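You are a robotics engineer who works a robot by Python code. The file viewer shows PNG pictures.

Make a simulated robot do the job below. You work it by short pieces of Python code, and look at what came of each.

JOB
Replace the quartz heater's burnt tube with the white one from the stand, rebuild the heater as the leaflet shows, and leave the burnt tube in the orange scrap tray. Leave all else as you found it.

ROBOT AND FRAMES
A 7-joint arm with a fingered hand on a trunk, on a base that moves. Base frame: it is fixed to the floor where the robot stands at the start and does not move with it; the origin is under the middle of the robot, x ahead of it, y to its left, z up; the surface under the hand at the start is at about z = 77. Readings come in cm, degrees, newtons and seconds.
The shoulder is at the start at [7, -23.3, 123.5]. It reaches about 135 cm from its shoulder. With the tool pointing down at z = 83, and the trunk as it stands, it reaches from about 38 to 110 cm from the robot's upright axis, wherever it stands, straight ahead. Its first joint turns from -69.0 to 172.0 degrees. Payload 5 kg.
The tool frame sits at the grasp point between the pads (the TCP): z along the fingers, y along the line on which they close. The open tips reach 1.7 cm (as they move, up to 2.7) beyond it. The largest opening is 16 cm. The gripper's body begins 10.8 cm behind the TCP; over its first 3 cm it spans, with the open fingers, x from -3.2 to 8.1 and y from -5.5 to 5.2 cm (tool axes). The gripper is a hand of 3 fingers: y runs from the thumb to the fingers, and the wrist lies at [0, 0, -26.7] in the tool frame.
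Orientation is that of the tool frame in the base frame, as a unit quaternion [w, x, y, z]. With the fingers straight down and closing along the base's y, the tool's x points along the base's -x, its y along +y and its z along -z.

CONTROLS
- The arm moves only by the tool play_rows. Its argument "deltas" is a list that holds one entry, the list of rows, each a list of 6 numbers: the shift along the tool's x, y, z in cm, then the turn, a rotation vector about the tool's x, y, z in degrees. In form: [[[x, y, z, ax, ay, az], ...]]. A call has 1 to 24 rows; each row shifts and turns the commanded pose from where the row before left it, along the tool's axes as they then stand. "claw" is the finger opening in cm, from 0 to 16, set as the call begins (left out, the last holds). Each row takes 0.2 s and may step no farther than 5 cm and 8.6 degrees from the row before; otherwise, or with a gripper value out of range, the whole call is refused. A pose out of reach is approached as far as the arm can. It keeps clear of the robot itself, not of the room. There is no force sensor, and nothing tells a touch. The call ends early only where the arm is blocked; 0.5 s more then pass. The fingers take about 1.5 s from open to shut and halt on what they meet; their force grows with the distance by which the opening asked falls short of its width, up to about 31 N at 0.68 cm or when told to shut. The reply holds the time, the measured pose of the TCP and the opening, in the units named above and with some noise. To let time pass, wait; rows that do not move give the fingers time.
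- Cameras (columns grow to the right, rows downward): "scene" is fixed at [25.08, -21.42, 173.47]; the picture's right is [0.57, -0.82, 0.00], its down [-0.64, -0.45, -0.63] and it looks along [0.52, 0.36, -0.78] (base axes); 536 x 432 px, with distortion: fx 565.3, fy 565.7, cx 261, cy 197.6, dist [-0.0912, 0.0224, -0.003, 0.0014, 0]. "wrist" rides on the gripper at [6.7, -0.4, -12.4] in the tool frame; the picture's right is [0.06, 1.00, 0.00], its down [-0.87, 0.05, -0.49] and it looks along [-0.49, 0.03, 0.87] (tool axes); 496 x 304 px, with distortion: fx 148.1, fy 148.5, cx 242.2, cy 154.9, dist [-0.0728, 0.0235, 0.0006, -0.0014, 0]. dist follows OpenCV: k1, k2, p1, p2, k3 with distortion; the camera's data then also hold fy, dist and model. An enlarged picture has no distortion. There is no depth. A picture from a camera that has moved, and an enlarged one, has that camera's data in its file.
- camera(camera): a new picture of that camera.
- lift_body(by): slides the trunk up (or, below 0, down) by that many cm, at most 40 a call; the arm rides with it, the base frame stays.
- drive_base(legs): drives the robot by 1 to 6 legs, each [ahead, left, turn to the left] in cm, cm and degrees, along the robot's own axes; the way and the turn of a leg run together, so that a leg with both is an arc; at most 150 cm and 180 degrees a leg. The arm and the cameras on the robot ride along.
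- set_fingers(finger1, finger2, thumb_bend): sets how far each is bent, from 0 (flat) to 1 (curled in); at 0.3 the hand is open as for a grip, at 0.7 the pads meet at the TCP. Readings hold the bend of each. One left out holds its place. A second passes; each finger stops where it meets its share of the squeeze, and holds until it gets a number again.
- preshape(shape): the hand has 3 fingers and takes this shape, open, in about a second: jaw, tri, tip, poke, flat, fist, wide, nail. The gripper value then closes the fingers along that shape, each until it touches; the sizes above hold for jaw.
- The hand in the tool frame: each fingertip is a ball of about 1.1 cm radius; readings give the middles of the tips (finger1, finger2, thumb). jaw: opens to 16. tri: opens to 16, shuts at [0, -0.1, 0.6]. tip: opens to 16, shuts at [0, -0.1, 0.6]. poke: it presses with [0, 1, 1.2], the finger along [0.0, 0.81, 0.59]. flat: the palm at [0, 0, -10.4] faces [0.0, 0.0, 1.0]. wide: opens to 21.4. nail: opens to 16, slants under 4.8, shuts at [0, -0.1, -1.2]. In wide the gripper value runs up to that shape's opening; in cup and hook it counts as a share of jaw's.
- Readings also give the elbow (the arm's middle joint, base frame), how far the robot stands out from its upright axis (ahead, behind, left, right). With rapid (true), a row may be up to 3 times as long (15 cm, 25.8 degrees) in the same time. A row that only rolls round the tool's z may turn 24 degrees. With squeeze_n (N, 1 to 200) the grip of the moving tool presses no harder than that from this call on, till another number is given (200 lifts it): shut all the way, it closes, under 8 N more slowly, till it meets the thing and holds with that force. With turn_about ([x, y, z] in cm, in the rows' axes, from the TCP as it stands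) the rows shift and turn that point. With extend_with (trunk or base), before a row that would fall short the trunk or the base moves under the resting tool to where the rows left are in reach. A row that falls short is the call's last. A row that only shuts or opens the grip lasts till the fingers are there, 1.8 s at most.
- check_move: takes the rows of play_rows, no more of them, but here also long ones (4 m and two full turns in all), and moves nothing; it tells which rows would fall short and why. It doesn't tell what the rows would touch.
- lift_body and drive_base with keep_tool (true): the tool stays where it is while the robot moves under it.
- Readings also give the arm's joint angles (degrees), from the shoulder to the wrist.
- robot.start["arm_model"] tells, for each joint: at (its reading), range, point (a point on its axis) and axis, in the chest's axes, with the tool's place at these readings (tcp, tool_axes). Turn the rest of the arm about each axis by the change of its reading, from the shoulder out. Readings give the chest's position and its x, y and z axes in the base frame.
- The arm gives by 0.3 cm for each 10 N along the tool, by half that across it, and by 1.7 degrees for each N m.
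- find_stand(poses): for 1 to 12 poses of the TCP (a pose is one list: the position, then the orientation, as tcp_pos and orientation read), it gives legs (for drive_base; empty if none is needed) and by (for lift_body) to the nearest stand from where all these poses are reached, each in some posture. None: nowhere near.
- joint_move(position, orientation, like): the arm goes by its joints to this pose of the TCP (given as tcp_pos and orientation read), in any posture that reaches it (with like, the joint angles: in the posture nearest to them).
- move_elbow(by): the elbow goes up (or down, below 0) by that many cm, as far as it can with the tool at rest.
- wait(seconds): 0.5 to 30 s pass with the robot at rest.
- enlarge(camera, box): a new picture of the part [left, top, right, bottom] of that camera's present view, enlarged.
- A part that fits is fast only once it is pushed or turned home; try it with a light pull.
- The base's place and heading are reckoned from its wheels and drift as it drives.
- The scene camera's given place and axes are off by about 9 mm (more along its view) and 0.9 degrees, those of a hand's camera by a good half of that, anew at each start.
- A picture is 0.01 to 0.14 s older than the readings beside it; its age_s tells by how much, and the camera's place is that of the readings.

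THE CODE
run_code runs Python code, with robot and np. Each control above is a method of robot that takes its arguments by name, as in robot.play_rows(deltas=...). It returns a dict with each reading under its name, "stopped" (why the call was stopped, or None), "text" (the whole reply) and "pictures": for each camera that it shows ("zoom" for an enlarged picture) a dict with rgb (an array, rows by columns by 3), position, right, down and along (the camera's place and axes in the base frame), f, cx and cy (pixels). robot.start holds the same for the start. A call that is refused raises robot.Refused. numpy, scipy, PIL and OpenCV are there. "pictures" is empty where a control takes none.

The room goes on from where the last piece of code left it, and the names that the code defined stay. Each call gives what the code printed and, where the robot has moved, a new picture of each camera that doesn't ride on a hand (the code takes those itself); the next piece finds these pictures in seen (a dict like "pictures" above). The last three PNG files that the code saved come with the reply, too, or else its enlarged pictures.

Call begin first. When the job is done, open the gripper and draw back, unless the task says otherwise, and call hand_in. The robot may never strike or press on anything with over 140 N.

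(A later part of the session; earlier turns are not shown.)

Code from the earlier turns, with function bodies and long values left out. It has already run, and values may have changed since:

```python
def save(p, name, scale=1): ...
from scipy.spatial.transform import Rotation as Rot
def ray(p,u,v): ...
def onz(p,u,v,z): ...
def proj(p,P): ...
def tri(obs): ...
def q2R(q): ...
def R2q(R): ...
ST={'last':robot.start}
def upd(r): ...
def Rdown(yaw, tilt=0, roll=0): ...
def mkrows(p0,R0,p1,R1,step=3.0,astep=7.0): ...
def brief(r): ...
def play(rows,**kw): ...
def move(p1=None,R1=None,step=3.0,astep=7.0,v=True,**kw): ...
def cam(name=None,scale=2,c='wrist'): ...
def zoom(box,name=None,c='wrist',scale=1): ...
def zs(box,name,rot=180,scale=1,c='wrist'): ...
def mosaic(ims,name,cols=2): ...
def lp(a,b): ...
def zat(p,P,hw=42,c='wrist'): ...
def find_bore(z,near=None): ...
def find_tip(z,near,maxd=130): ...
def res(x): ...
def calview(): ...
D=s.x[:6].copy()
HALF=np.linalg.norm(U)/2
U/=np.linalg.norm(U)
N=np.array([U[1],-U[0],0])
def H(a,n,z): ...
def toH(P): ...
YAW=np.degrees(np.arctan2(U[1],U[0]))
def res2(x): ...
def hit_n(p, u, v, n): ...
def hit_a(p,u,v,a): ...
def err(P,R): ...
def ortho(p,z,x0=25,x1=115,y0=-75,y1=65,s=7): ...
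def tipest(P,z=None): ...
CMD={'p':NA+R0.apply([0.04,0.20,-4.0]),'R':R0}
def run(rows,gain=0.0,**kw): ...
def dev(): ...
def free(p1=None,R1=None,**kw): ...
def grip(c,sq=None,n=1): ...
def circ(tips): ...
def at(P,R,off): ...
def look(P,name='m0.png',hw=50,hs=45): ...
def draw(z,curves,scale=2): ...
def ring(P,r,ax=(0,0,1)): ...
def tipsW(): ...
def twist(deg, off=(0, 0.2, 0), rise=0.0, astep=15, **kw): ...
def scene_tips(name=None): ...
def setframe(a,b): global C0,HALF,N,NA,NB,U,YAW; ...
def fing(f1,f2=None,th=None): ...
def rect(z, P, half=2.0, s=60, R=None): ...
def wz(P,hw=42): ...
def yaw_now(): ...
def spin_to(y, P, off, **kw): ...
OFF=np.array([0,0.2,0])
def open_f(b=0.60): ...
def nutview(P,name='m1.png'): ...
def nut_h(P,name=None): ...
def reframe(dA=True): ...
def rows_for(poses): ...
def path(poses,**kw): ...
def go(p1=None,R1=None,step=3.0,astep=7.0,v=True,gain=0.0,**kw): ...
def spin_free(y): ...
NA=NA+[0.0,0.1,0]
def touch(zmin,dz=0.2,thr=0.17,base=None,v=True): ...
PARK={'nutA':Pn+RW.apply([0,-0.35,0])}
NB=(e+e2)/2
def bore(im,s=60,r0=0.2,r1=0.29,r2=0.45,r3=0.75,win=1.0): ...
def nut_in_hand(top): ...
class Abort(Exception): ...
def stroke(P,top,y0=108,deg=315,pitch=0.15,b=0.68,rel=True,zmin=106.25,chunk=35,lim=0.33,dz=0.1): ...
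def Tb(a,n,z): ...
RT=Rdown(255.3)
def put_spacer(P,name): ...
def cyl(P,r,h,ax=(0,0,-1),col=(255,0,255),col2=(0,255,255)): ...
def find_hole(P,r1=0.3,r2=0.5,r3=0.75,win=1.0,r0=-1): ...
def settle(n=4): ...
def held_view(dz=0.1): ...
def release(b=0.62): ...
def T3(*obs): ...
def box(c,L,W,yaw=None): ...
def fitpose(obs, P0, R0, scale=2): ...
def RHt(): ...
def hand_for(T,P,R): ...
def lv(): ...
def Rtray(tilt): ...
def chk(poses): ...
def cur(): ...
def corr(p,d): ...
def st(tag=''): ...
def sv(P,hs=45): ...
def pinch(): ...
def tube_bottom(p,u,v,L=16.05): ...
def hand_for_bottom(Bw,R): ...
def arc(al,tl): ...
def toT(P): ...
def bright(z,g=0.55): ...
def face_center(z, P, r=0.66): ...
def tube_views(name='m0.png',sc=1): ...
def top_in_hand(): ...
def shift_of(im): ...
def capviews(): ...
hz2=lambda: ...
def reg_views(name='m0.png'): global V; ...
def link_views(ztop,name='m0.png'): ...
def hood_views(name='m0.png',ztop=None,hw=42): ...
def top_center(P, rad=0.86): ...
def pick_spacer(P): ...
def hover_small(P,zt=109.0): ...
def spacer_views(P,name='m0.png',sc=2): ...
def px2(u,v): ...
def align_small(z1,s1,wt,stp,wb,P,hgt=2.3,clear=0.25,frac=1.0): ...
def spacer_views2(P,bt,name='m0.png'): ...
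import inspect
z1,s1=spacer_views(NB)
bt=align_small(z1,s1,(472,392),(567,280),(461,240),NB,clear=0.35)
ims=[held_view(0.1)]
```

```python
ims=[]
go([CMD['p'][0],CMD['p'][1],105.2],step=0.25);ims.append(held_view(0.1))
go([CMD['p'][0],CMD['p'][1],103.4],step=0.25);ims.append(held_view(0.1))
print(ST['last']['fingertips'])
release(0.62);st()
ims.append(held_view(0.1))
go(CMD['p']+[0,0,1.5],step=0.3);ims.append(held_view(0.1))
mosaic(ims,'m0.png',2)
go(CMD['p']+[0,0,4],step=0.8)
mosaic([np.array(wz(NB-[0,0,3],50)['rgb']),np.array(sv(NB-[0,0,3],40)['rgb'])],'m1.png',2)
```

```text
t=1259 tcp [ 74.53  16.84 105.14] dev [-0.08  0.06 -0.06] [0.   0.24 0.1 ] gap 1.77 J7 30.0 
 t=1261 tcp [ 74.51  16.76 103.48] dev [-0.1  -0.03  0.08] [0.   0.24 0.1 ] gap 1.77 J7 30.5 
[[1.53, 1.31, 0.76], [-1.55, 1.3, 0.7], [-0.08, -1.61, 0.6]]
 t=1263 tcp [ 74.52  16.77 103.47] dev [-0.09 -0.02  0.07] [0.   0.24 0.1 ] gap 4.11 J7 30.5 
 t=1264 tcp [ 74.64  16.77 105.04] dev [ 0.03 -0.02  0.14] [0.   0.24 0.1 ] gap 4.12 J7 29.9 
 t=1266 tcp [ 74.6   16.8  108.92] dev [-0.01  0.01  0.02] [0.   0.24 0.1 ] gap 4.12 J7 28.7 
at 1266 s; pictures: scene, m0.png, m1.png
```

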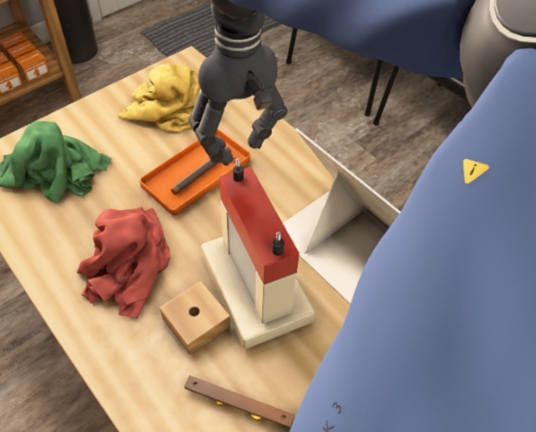

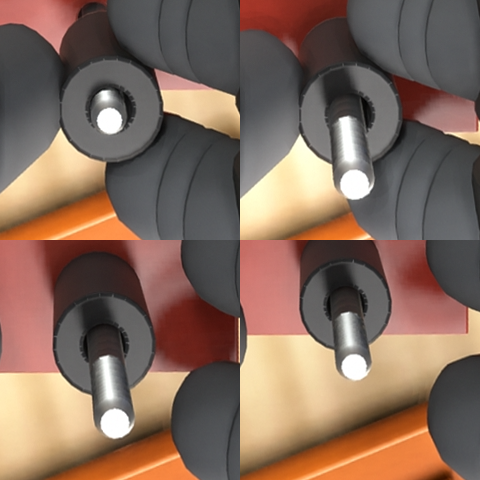

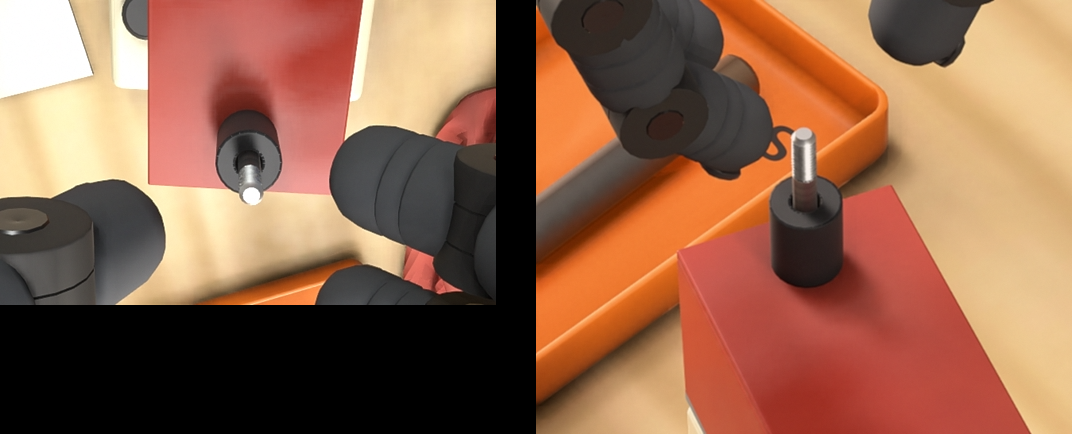

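```python
go([CMD['p'][0],CMD['p'][1],112],step=1.5,claw=4.5,squeeze_n=10)
ph,Rh=PARK['handle']
free([58,2,112],Rdown(265),step=3,v=False)
free([ph[0],ph[1],100],Rh,step=3,v=False)
free([ph[0],ph[1],86],Rh,step=3)
def handle_curves(c,yaw,col=(0,255,0)):
    u=np.array([np.cos(np.radians(yaw)),np.sin(np.radians(yaw)),0])
    return [(box(c,18.7,2.2,yaw),col),(ring(c+7.78*u,0.4),col),(ring(c-7.78*u,0.4),col)]
c=np.r_[ph[:2],79.6]
z1=wz(c,130);s1=sv(c,80)
cs=handle_curves(c,103.5)
mosaic([draw(z1,cs,2),draw(s1,cs,2)],'m0.png',1)
```

```text
t=1267 tcp [ 74.48  16.72 111.98] dev [-0.13 -0.07 -0.02] [0.   0.24 0.1 ] gap 4.47 J7 27.3 
 t=1272 tcp [50.23 -0.7  85.97] dev [-0.01 -0.03 -0.02] [ 0.08  0.03 -0.02] gap 4.48 J7 8.3
at 1272 s; pictures: scene, m0.png
```

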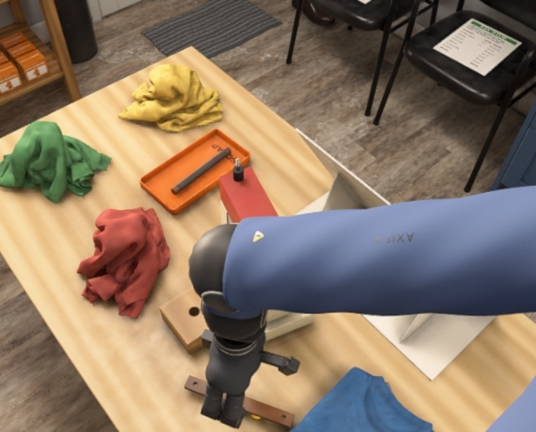

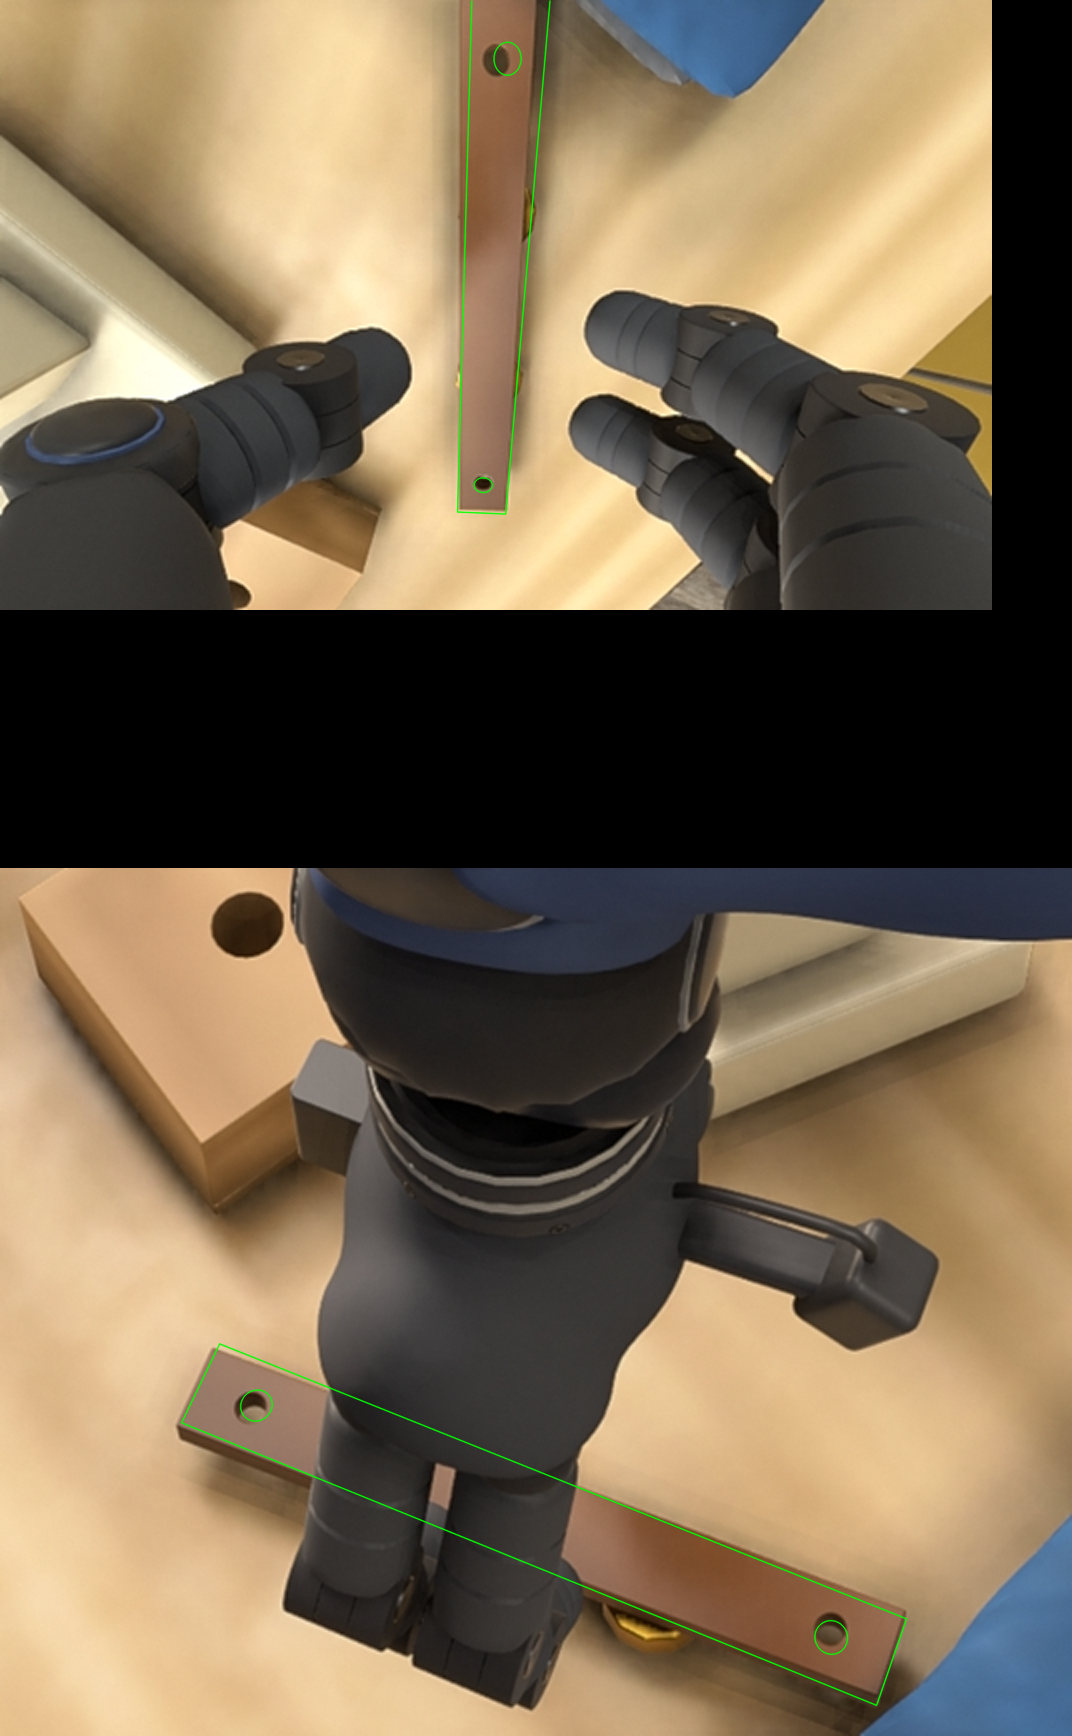

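```python
hA,e1=T3((z1,496,60),(s1,832,762));hB,e2=T3((z1,484,483),(s1,251,539))
print(hA,e1,hB,e2,np.linalg.norm(hA-hB))
hc=(hA+hB)/2;hy=np.degrees(np.arctan2(*(hB-hA)[[1,0]]));print(hc,hy)
Rh2=Rdown(hy+180)
go([hc[0],hc[1],82],Rh2,step=1.5)
go([hc[0],hc[1],79.7],Rh2,step=0.5)
z1=wz(hc,130)
mosaic([draw(z1,handle_curves(hc,hy),2)],'m0.png',1)
```

```text
[52.35 -8.11 79.13] [0.02, 0.02] [48.36  7.05 79.3 ] [0.03, 0.03] 15.66974701028527
[50.36 -0.53 79.22] 104.7734575465578
 t=1273 tcp [50.33 -0.55 82.16] dev [-0.03 -0.02  0.16] [-0.52  0.14 -0.05] gap 4.48 J7 6.1 
 t=1274 tcp [50.28 -0.55 79.8 ] dev [-0.08 -0.02  0.1 ] [-0.06 -0.21  0.04] gap 4.48 J7 5.5
at 1275 s; pictures: scene, m0.png
```

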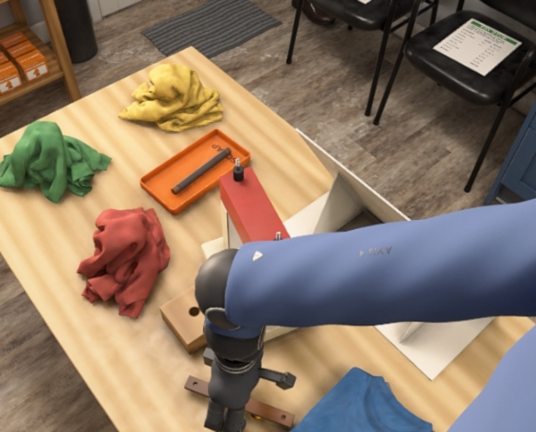

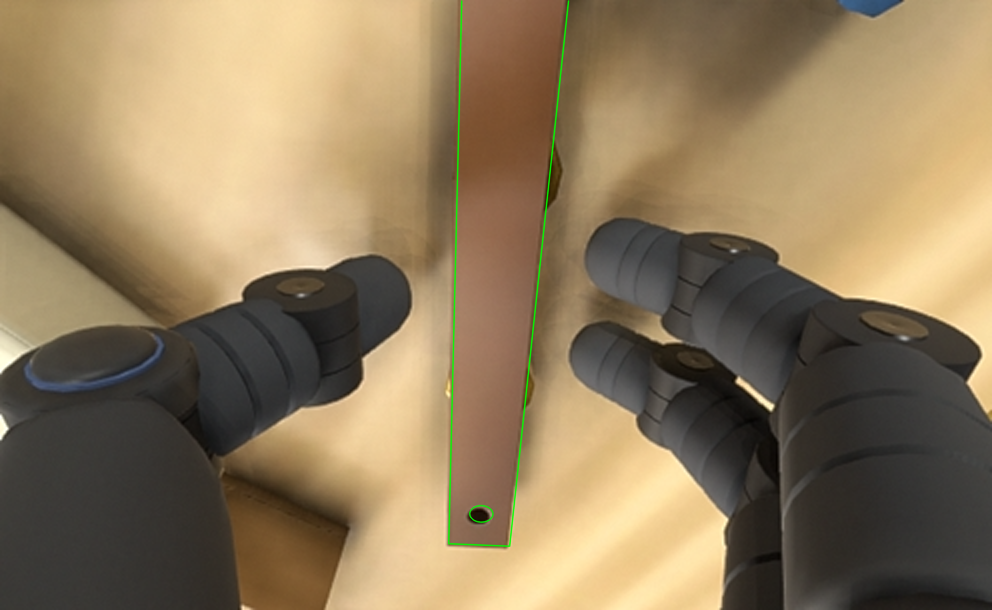

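```python
go([hc[0],hc[1],79.45],Rh2,step=0.3)
grip(2.9,10);grip(0,10);settle()
go(CMD['p']+[0,0,1.5],step=0.3)
go(CMD['p']+[0,0,3],step=1)
p,R=cur();c=p+[0,0,-0.15]
z1=wz(c,130);s1=sv(c,80)
cs=handle_curves(c,hy)
mosaic([draw(z1,cs,2),draw(s1,cs,2)],'m0.png',1)
```

```text
t=1275 tcp [50.22 -0.55 79.5 ] dev [-0.14 -0.02  0.05] [-0.06 -0.21  0.04] gap 4.48 J7 5.4 
grip 2.9 gap 3.09 tips [[1.59, 2.45, 0.62], [-1.53, 2.51, 0.62], [0.04, -2.72, 0.33]] dev [-0.14 -0.01  0.07]
grip 0 gap 1.79 tips [[1.5, 1.92, 0.59], [-1.46, 1.9, 0.62], [-0.01, -2.15, 0.55]] dev [-0.13 -0.02  0.05]
settled [[1.5, 1.92, 0.59], [-1.46, 1.9, 0.62], [-0.01, -2.15, 0.55]] [0.66, 0.66, 0.65] [-0.14 -0.01  0.06]
 t=1279 tcp [50.33 -0.66 80.98] dev [-0.03 -0.13  0.03] [-0.06 -0.21 -0.05] gap 1.78 J7 5.8 
 t=1280 tcp [50.3  -0.59 84.  ] dev [-0.05 -0.06  0.05] [-0.06 -0.21  0.04] gap 1.78 J7 6.5
at 1280 s; pictures: scene, m0.png
```

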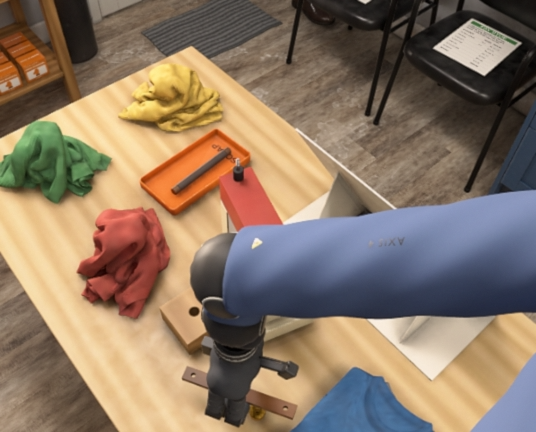

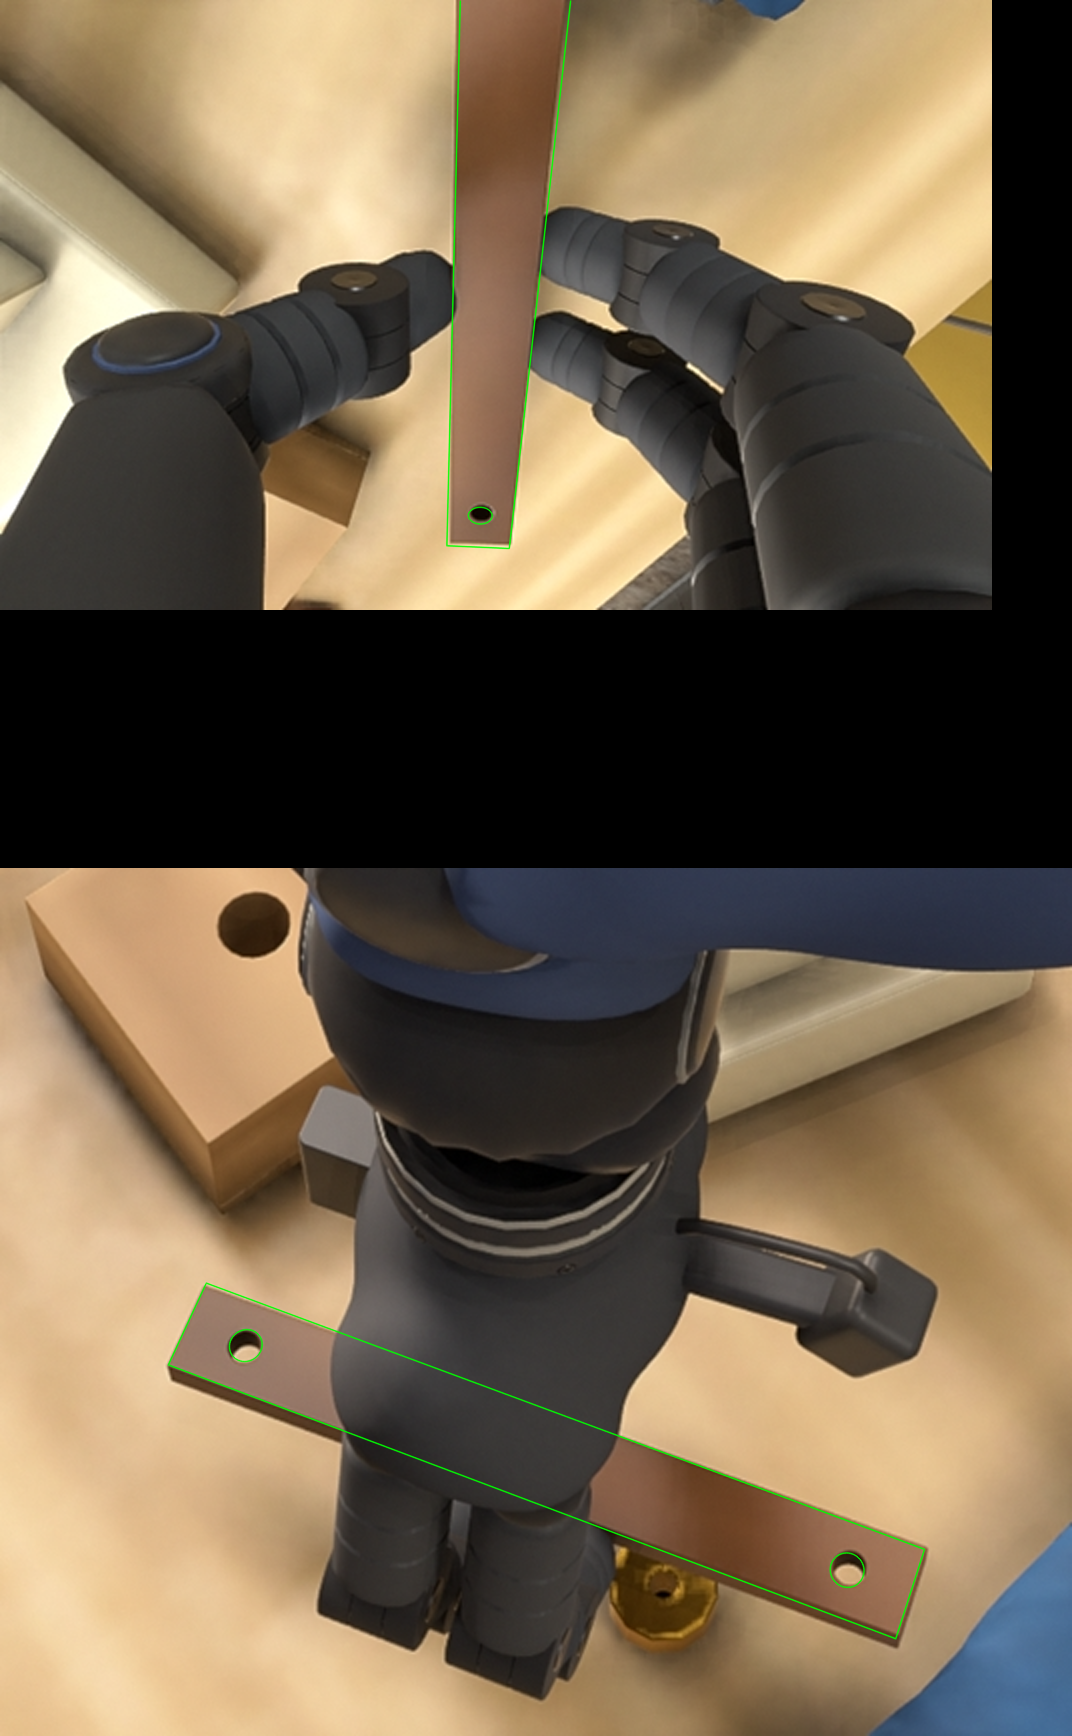

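```python
free([CMD['p'][0],CMD['p'][1],111],step=2,v=False)
R1=Rdown(YAW+180)
free([62,4,111],Rdown(255),step=2,astep=5,v=False)
free(H(0,0,111),R1,step=2,astep=5,v=False)
free(H(0,0,107.6),R1,step=1)
def handle_views(name='m0.png',dz=-0.15,hw=30,sc=1):
    zt=cur()[0][2]+dz
    p=corr(cam(),D);qs=[corr(zat(p,H(a_,0,zt),hw),D) for a_ in (-HALF,HALF)]+[sv(H(a_,0,zt-1),30) for a_ in (-HALF,HALF)]
    cs=[(box(H(0,0,zt),18.7,2.2),(0,255,0))]
    for a_ in (-HALF,HALF): cs+=[(ring(H(a_,0,zt),0.4),(0,255,0)),(ring(H(a_,0,105.61),0.19),(0,0,255)),(ring(H(a_,0,103.24),0.86),(0,255,255))]
    mosaic([draw(q,cs,sc) for q in qs],name);return qs,zt
qs,zt=handle_views()
```

```text
t=1289 tcp [ 70.21  10.13 107.48] dev [-0.13  0.03 -0.1 ] [ 0.11 -0.17  0.2 ] gap 1.77 J7 33.2
at 1289 s; pictures: scene, m0.png
```

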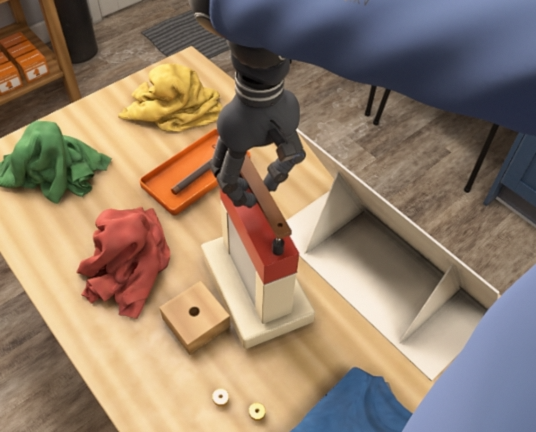

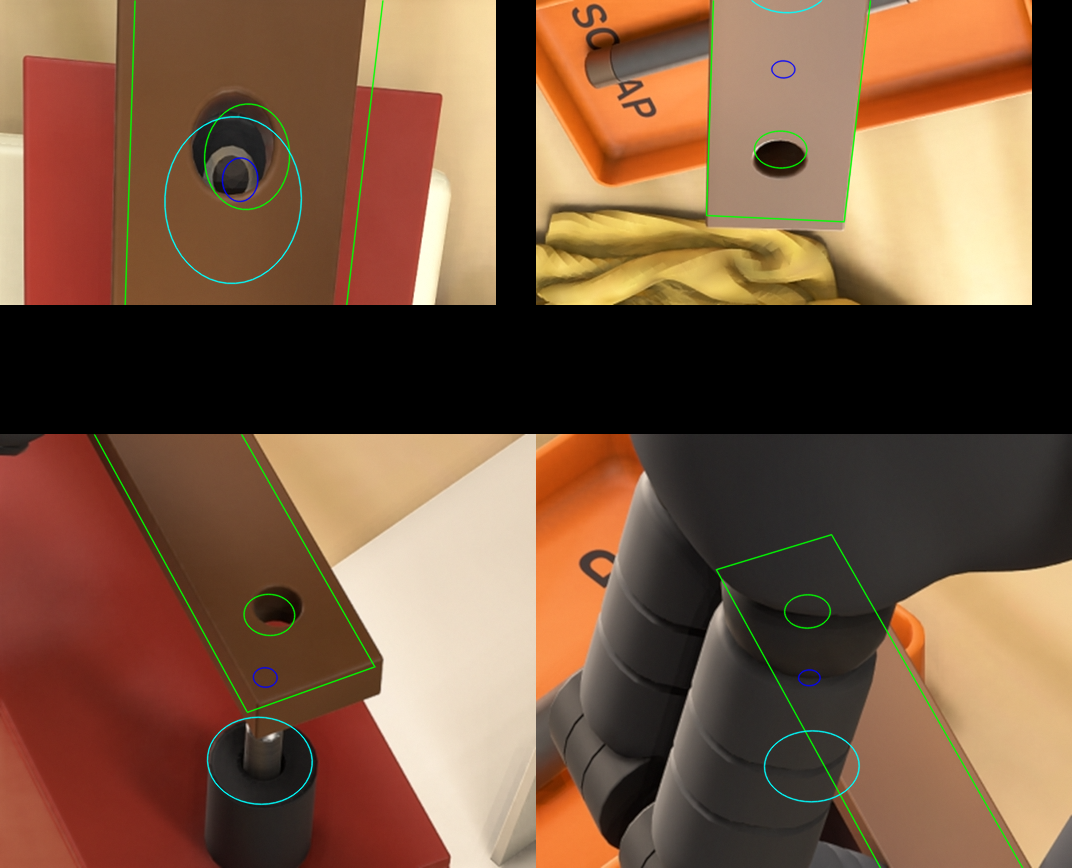

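```python
hA,e=tri([(qs[0],233,143),(qs[2],277,173)]);print(toH(hA),e)
print('A on z',toH(onz(qs[0],233,143,hA[2])),'tip',toH(onz(qs[0],232,175,105.61)))
for zz in (hA[2]-0.1,hA[2],hA[2]+0.1): print('B',toH(onz(qs[1],244,158,zz)))
print('spacer A scene',toH(onz(qs[2],262,764-434,103.24)))
print(toH(CMD['p']),toH(cur()[0]))
```

```text
[ -7.85   0.12 107.54] [0.02, 0.02]
A on z [ -7.86   0.14 107.54] tip [ -7.82   0.09 105.61]
B [  7.86  -0.   107.44]
B [  7.74  -0.   107.54]
B [  7.63   0.   107.64]
spacer A scene [ -7.88   0.01 103.24]
[ -0.01  -0.03 107.58] [ -0.05  -0.15 107.48]
at 1289 s; pictures: none, as the robot has not moved
```

```python
R2=Rot.from_euler('z',-0.4,degrees=True)*CMD['R']
go(CMD['p']+0.04*U+0.0*N-[0,0,0.75],R2,step=0.25)
qs,zt=handle_views(dz=0.0)
```

```text
t=1290 tcp [ 70.27  10.18 106.88] dev [-0.09  0.04  0.05] [-0.12  0.23  0.09] gap 1.77 J7 33.5
at 1290 s; pictures: scene, m0.png
```

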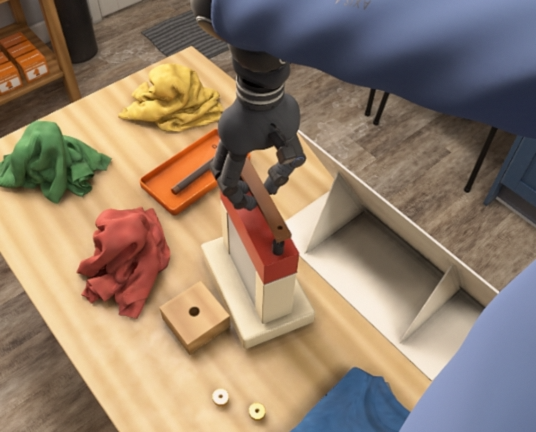

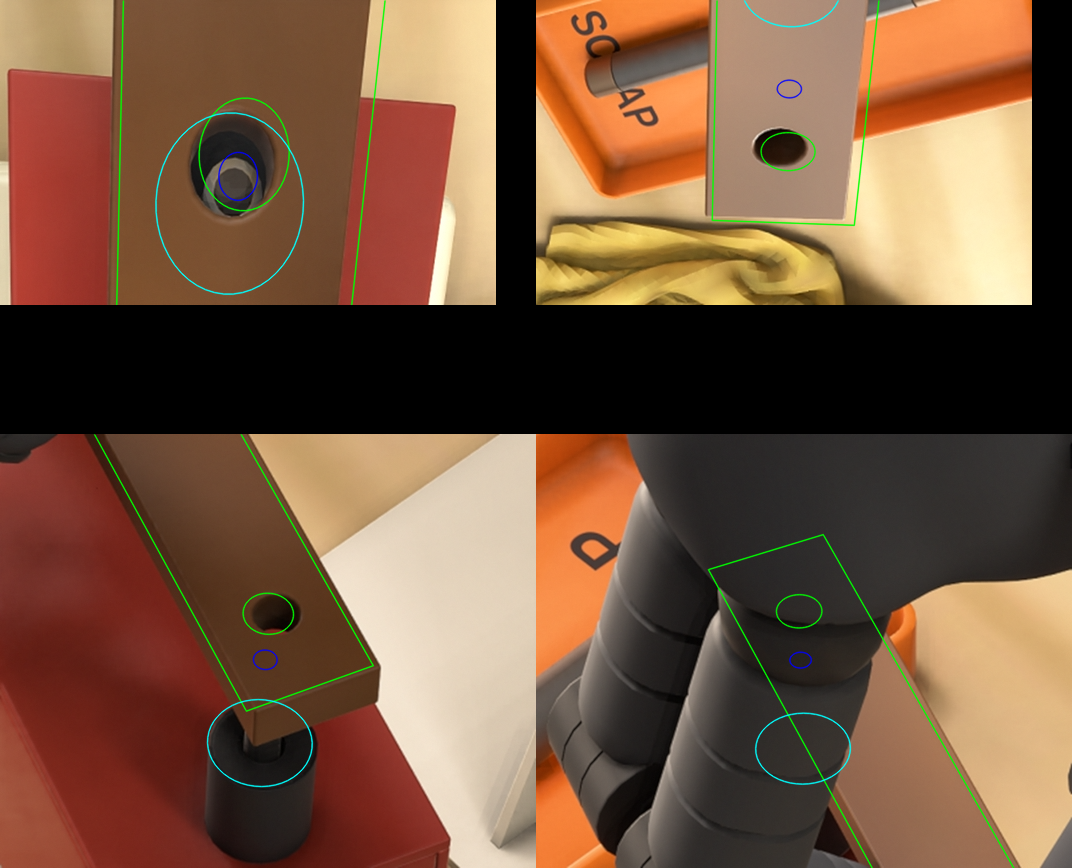

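```python
go(CMD['p']-0.06*N-[0,0,0.2],step=0.1)
for k in range(3):
    go(CMD['p']-[0,0,0.25],step=0.1);print(ST['last']['fingertips'])
qs,zt=handle_views(dz=0.0)
```

```text
t=1291 tcp [ 70.23  10.13 106.61] dev [-0.08 -0.04 -0.02] [-0.12  0.23  0.09] gap 1.77 J7 33.7 
 t=1292 tcp [ 70.23  10.24 106.42] dev [-0.08  0.07  0.04] [-0.12  0.23  0.09] gap 1.77 J7 33.7 
[[1.46, 1.92, 0.7], [-1.46, 1.9, 0.62], [-0.01, -2.15, 0.55]]
 t=1293 tcp [ 70.35  10.25 106.09] dev [ 0.04  0.08 -0.04] [-0.12  0.23  0.09] gap 1.77 J7 33.7 
[[1.46, 1.92, 0.7], [-1.46, 1.9, 0.62], [-0.01, -2.15, 0.55]]
 t=1294 tcp [ 70.24  10.24 105.87] dev [-0.07  0.07 -0.01] [-0.12  0.23  0.09] gap 1.77 J7 33.8 
[[1.46, 1.92, 0.7], [-1.46, 1.9, 0.62], [-0.01, -2.15, 0.55]]
at 1294 s; pictures: scene, m0.png
```

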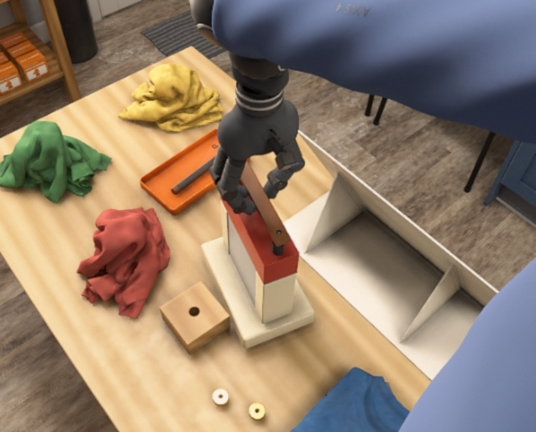

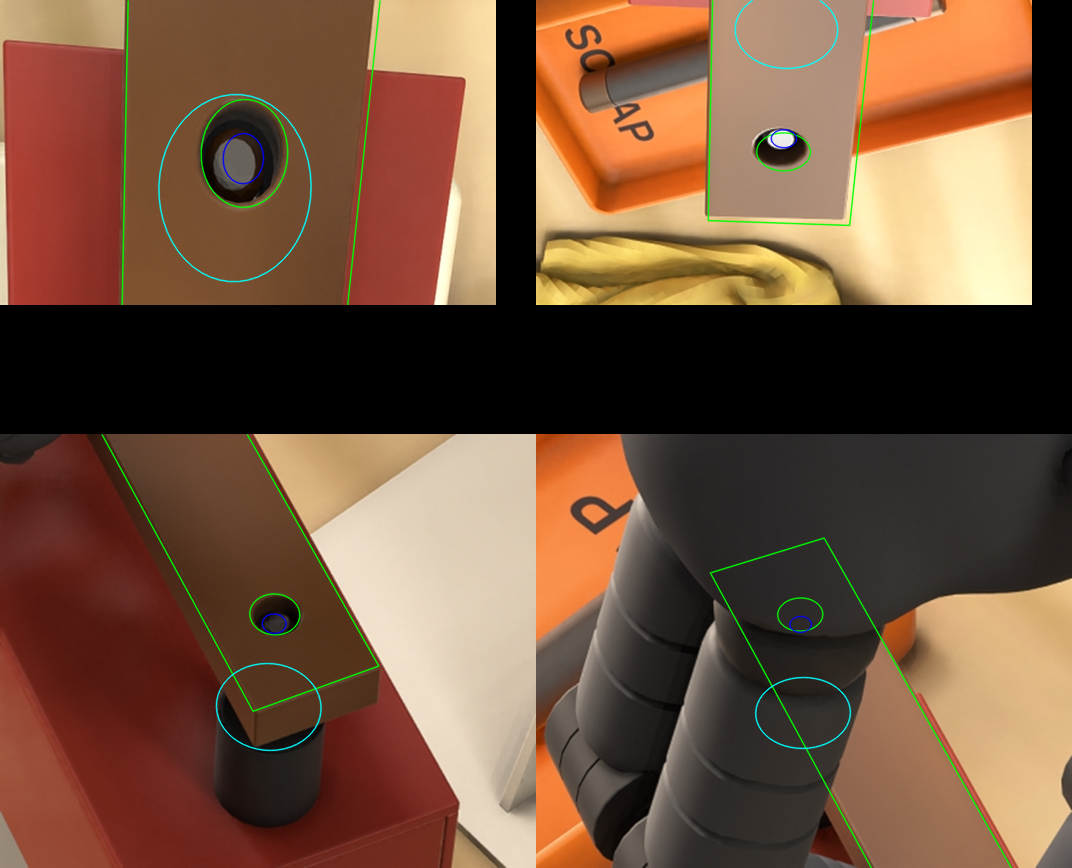

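```python
go([CMD['p'][0],CMD['p'][1],104.9],step=0.2);print(ST['last']['fingertips'])
go([CMD['p'][0],CMD['p'][1],104.25],step=0.15);print(ST['last']['fingertips'])
grip(4.5,10)
go(CMD['p']+[0,0,3],step=0.7)
qs,zt=handle_views(dz=104.12-cur()[0][2])
```

```text
t=1295 tcp [ 70.24  10.17 105.03] dev [-0.07  0.    0.13] [-0.12  0.23  0.09] gap 1.77 J7 34.1 
[[1.46, 1.92, 0.7], [-1.46, 1.9, 0.62], [-0.01, -2.15, 0.55]]
 t=1296 tcp [ 70.19  10.23 104.19] dev [-0.12  0.06 -0.06] [-0.12  0.23  0.09] gap 1.77 J7 34.4 
[[1.46, 1.92, 0.7], [-1.46, 1.9, 0.62], [-0.01, -2.15, 0.55]]
grip 4.5 gap 4.38 tips [[1.55, 3.31, 0.75], [-1.54, 3.25, 0.66], [0.09, -3.36, 0.41]] dev [-0.12  0.06 -0.04]
 t=1299 tcp [ 70.25  10.03 107.14] dev [-0.06 -0.14 -0.11] [-0.12  0.23  0.09] gap 4.41 J7 33.4
at 1299 s; pictures: scene, m0.png
```

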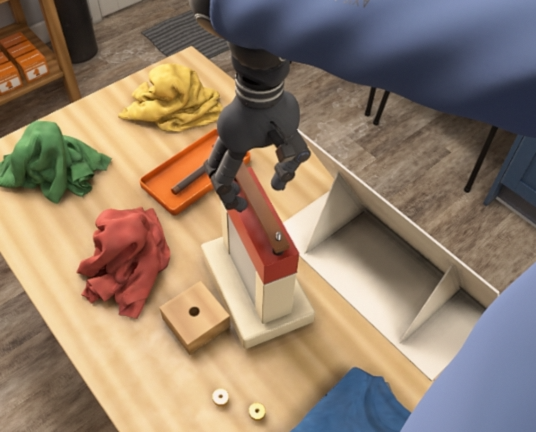

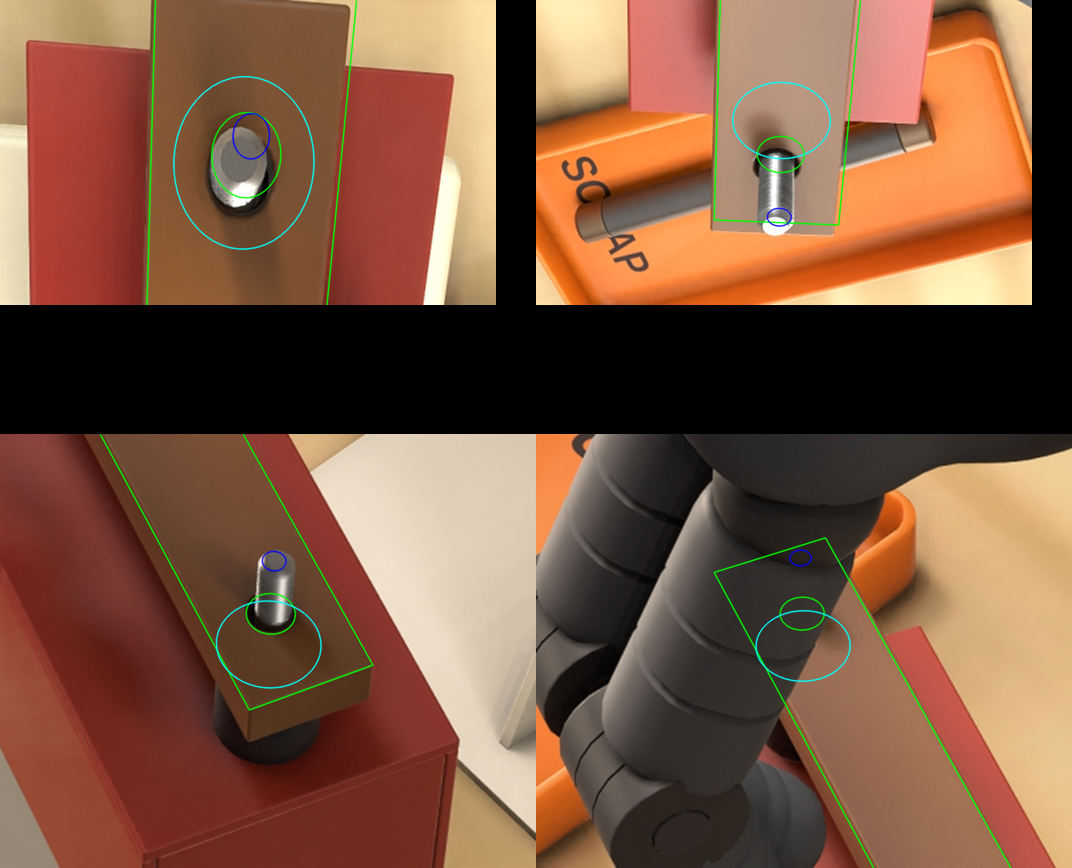

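```python
go([CMD['p'][0],CMD['p'][1],111],step=1.5)
free([58,0,111],Rdown(250),step=3,v=False)
PA=np.r_[PARK['nutA'][:2],78.5];PB=np.r_[PARK['nutB'][:2],78.5]
free(at(PA+[0,0,22],RT,OFF),RT,step=3,v=False)
free(at(PA+[0,0,5],RT,OFF),RT,step=3)
open_f()
ims=[]
for P in (PA,PB):
    ims+= [draw(wz(P,30),cyl(P,1.38,1.1),1),draw(sv(P,30),cyl(P,1.38,1.1),1)]
mosaic(ims,'m0.png',2)
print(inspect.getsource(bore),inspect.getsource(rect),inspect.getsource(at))
```

```text
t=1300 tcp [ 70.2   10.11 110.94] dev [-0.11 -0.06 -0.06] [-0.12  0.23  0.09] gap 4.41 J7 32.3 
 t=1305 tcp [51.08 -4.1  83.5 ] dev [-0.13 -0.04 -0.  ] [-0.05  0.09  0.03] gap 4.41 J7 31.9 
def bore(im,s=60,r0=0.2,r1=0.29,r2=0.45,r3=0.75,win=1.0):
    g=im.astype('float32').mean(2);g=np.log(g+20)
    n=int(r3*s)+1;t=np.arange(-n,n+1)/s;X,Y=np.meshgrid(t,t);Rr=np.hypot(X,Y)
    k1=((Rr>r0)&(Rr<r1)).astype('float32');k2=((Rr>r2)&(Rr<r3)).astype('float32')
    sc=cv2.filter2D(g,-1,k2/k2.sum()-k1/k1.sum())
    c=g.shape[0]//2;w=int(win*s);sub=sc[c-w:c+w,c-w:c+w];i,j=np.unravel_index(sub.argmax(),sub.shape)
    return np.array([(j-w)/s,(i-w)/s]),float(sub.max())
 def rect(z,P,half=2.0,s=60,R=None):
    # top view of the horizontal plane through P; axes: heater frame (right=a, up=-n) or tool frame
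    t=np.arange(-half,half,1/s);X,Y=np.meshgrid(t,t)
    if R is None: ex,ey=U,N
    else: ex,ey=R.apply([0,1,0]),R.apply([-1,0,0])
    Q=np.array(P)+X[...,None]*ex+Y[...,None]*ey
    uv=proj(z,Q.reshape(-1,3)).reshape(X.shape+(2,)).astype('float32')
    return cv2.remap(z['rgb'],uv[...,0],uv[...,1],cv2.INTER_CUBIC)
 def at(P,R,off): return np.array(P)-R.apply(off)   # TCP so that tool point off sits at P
at 1306 s; pictures: scene, m0.png
```

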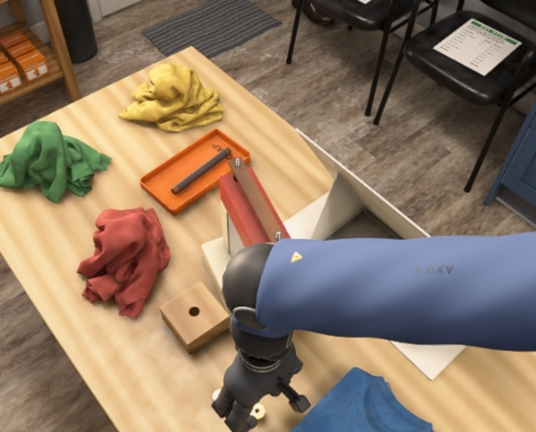

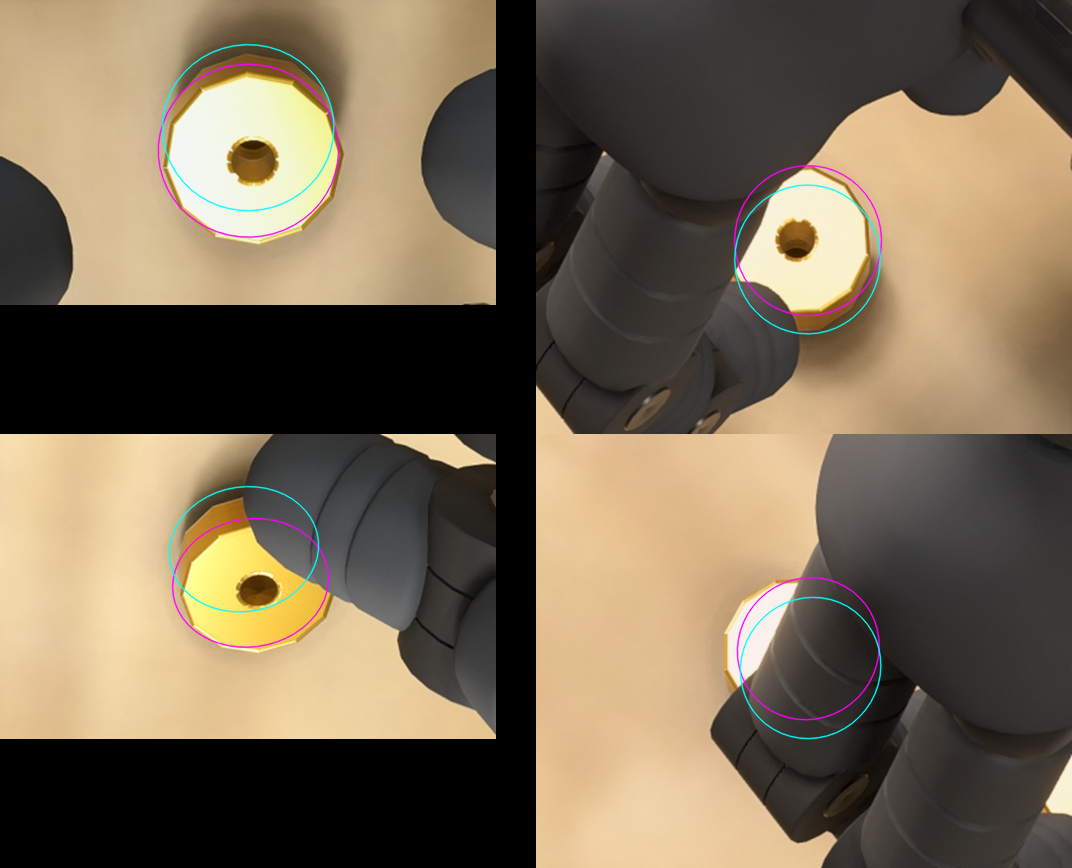

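```python
def pick_nut(P):
    P=np.r_[P[:2],78.55];ims=[]
    Q,sco,im=find_hole(P,r1=0.33,r2=0.5,r3=0.9);ims.append(im);print(Q,sco)
    go(at(Q+[0,0,1.8],RT,OFF),RT,step=0.8,v=False)
    Q,sco,im=find_hole(Q,r1=0.33,r2=0.5,r3=0.9);ims.append(im);off=RT.inv().apply(Q-cur()[0]);print(Q,sco,off)
    go(CMD['p']+RT.apply([(off[0]-0.0)*0.7,(off[1]-0.2)*0.7,0]),v=False)
    go([CMD['p'][0],CMD['p'][1],79.1],step=0.3)
    ims.append(held_view(-0.55))
    fing(0.655);fing(0.675);settle();ims.append(held_view(-0.55))
    go(CMD['p']+[0,0,1.5],step=0.3);ims.append(held_view(-0.55))
    return ims
grip(4.5,10);open_f()
ims=pick_nut(PA)
mosaic(ims,'m0.png',3)
```

```text
grip 4.5 gap 4.3 tips [[1.45, 3.18, 0.75], [-1.49, 3.31, 0.64], [-0.02, -3.41, 0.46]] dev [-0.15 -0.03  0.04]
[50.99 -3.88 78.55] 0.9951872229576111
[51.04 -3.86 78.55] 0.8967019319534302 [-0.02  0.1   1.83]
 t=1310 tcp [51.3  -3.87 79.14] dev [0.04 0.06 0.04] [-0.12  0.18 -0.04] gap 4.93 J7 30.6 
fing [0.65, 0.64, 0.65] [[1.43, 2.12, 0.65], [-1.58, 2.19, 0.73], [-0.05, -2.23, 0.56]] gap 3.1 dev [0.04 0.06 0.06] (array([-0.12,  0.22]), np.float64(1.3515807777009008))
fing [0.66, 0.65, 0.67] [[1.51, 1.84, 0.64], [-1.45, 1.99, 0.8], [-0.07, -2.07, 0.52]] gap 2.57 dev [ 0.03 -0.09  0.19] (array([-0.06,  0.2 ]), np.float64(1.1690013603214275))
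settled [[1.51, 1.84, 0.64], [-1.45, 1.99, 0.8], [-0.07, -2.07, 0.52]] [0.66, 0.65, 0.67] [ 0.02 -0.09  0.18]
 t=1315 tcp [51.23 -3.96 80.57] dev [-0.03 -0.03 -0.03] [-0.07 -0.07  0.03] gap 2.57 J7 31.1
at 1315 s; pictures: scene, m0.png
```

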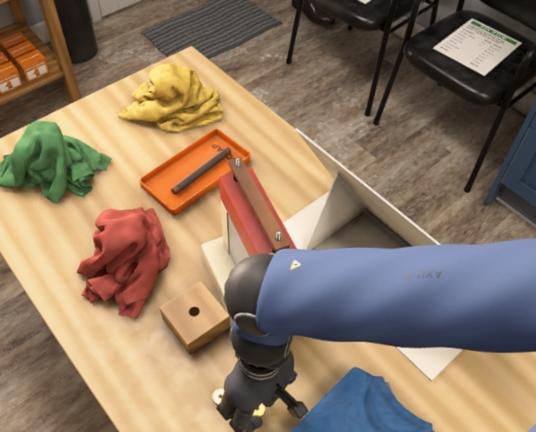

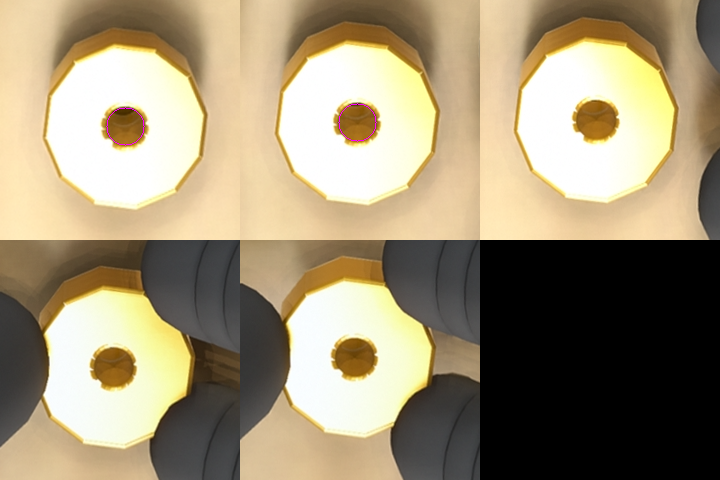

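```python
def hover_nut(P,yaw,zt=109.0):
    R1=Rdown(yaw)
    free([CMD['p'][0],CMD['p'][1],111],step=2,v=False)
    free(at([P[0],P[1],111],R1,OFF),R1,step=2,v=False)
    free(at([P[0],P[1],zt],R1,OFF),R1,step=1)
def nut_views(P,dz=0.55,name='m0.png',sc=2):
    p,R=cur();ct=np.r_[P[:2],CMD['p'][2]-dz]
    z1=wz(ct-[0,0,1.2],36);s1=sv(ct-[0,0,1.5],30)
    cs=cyl(ct,1.36,1.1)+[(ring(ct,0.36),(255,0,255)),(ring(P,0.19),(0,0,255)),(ring(np.r_[P[:2],104.12],0.41),(0,255,0))]
    mosaic([draw(z1,cs,sc),draw(s1,cs,sc)],name,1 if sc==2 else 2);return z1,s1
hover_nut(NA,YAW+180)
z1,s1=nut_views(NA)
```

```text
t=1323 tcp [ 66.5    3.34 108.85] dev [ 0.03 -0.   -0.13] [-0.27  0.12  0.1 ] gap 2.59 J7 34.4
at 1323 s; pictures: scene, m0.png
```

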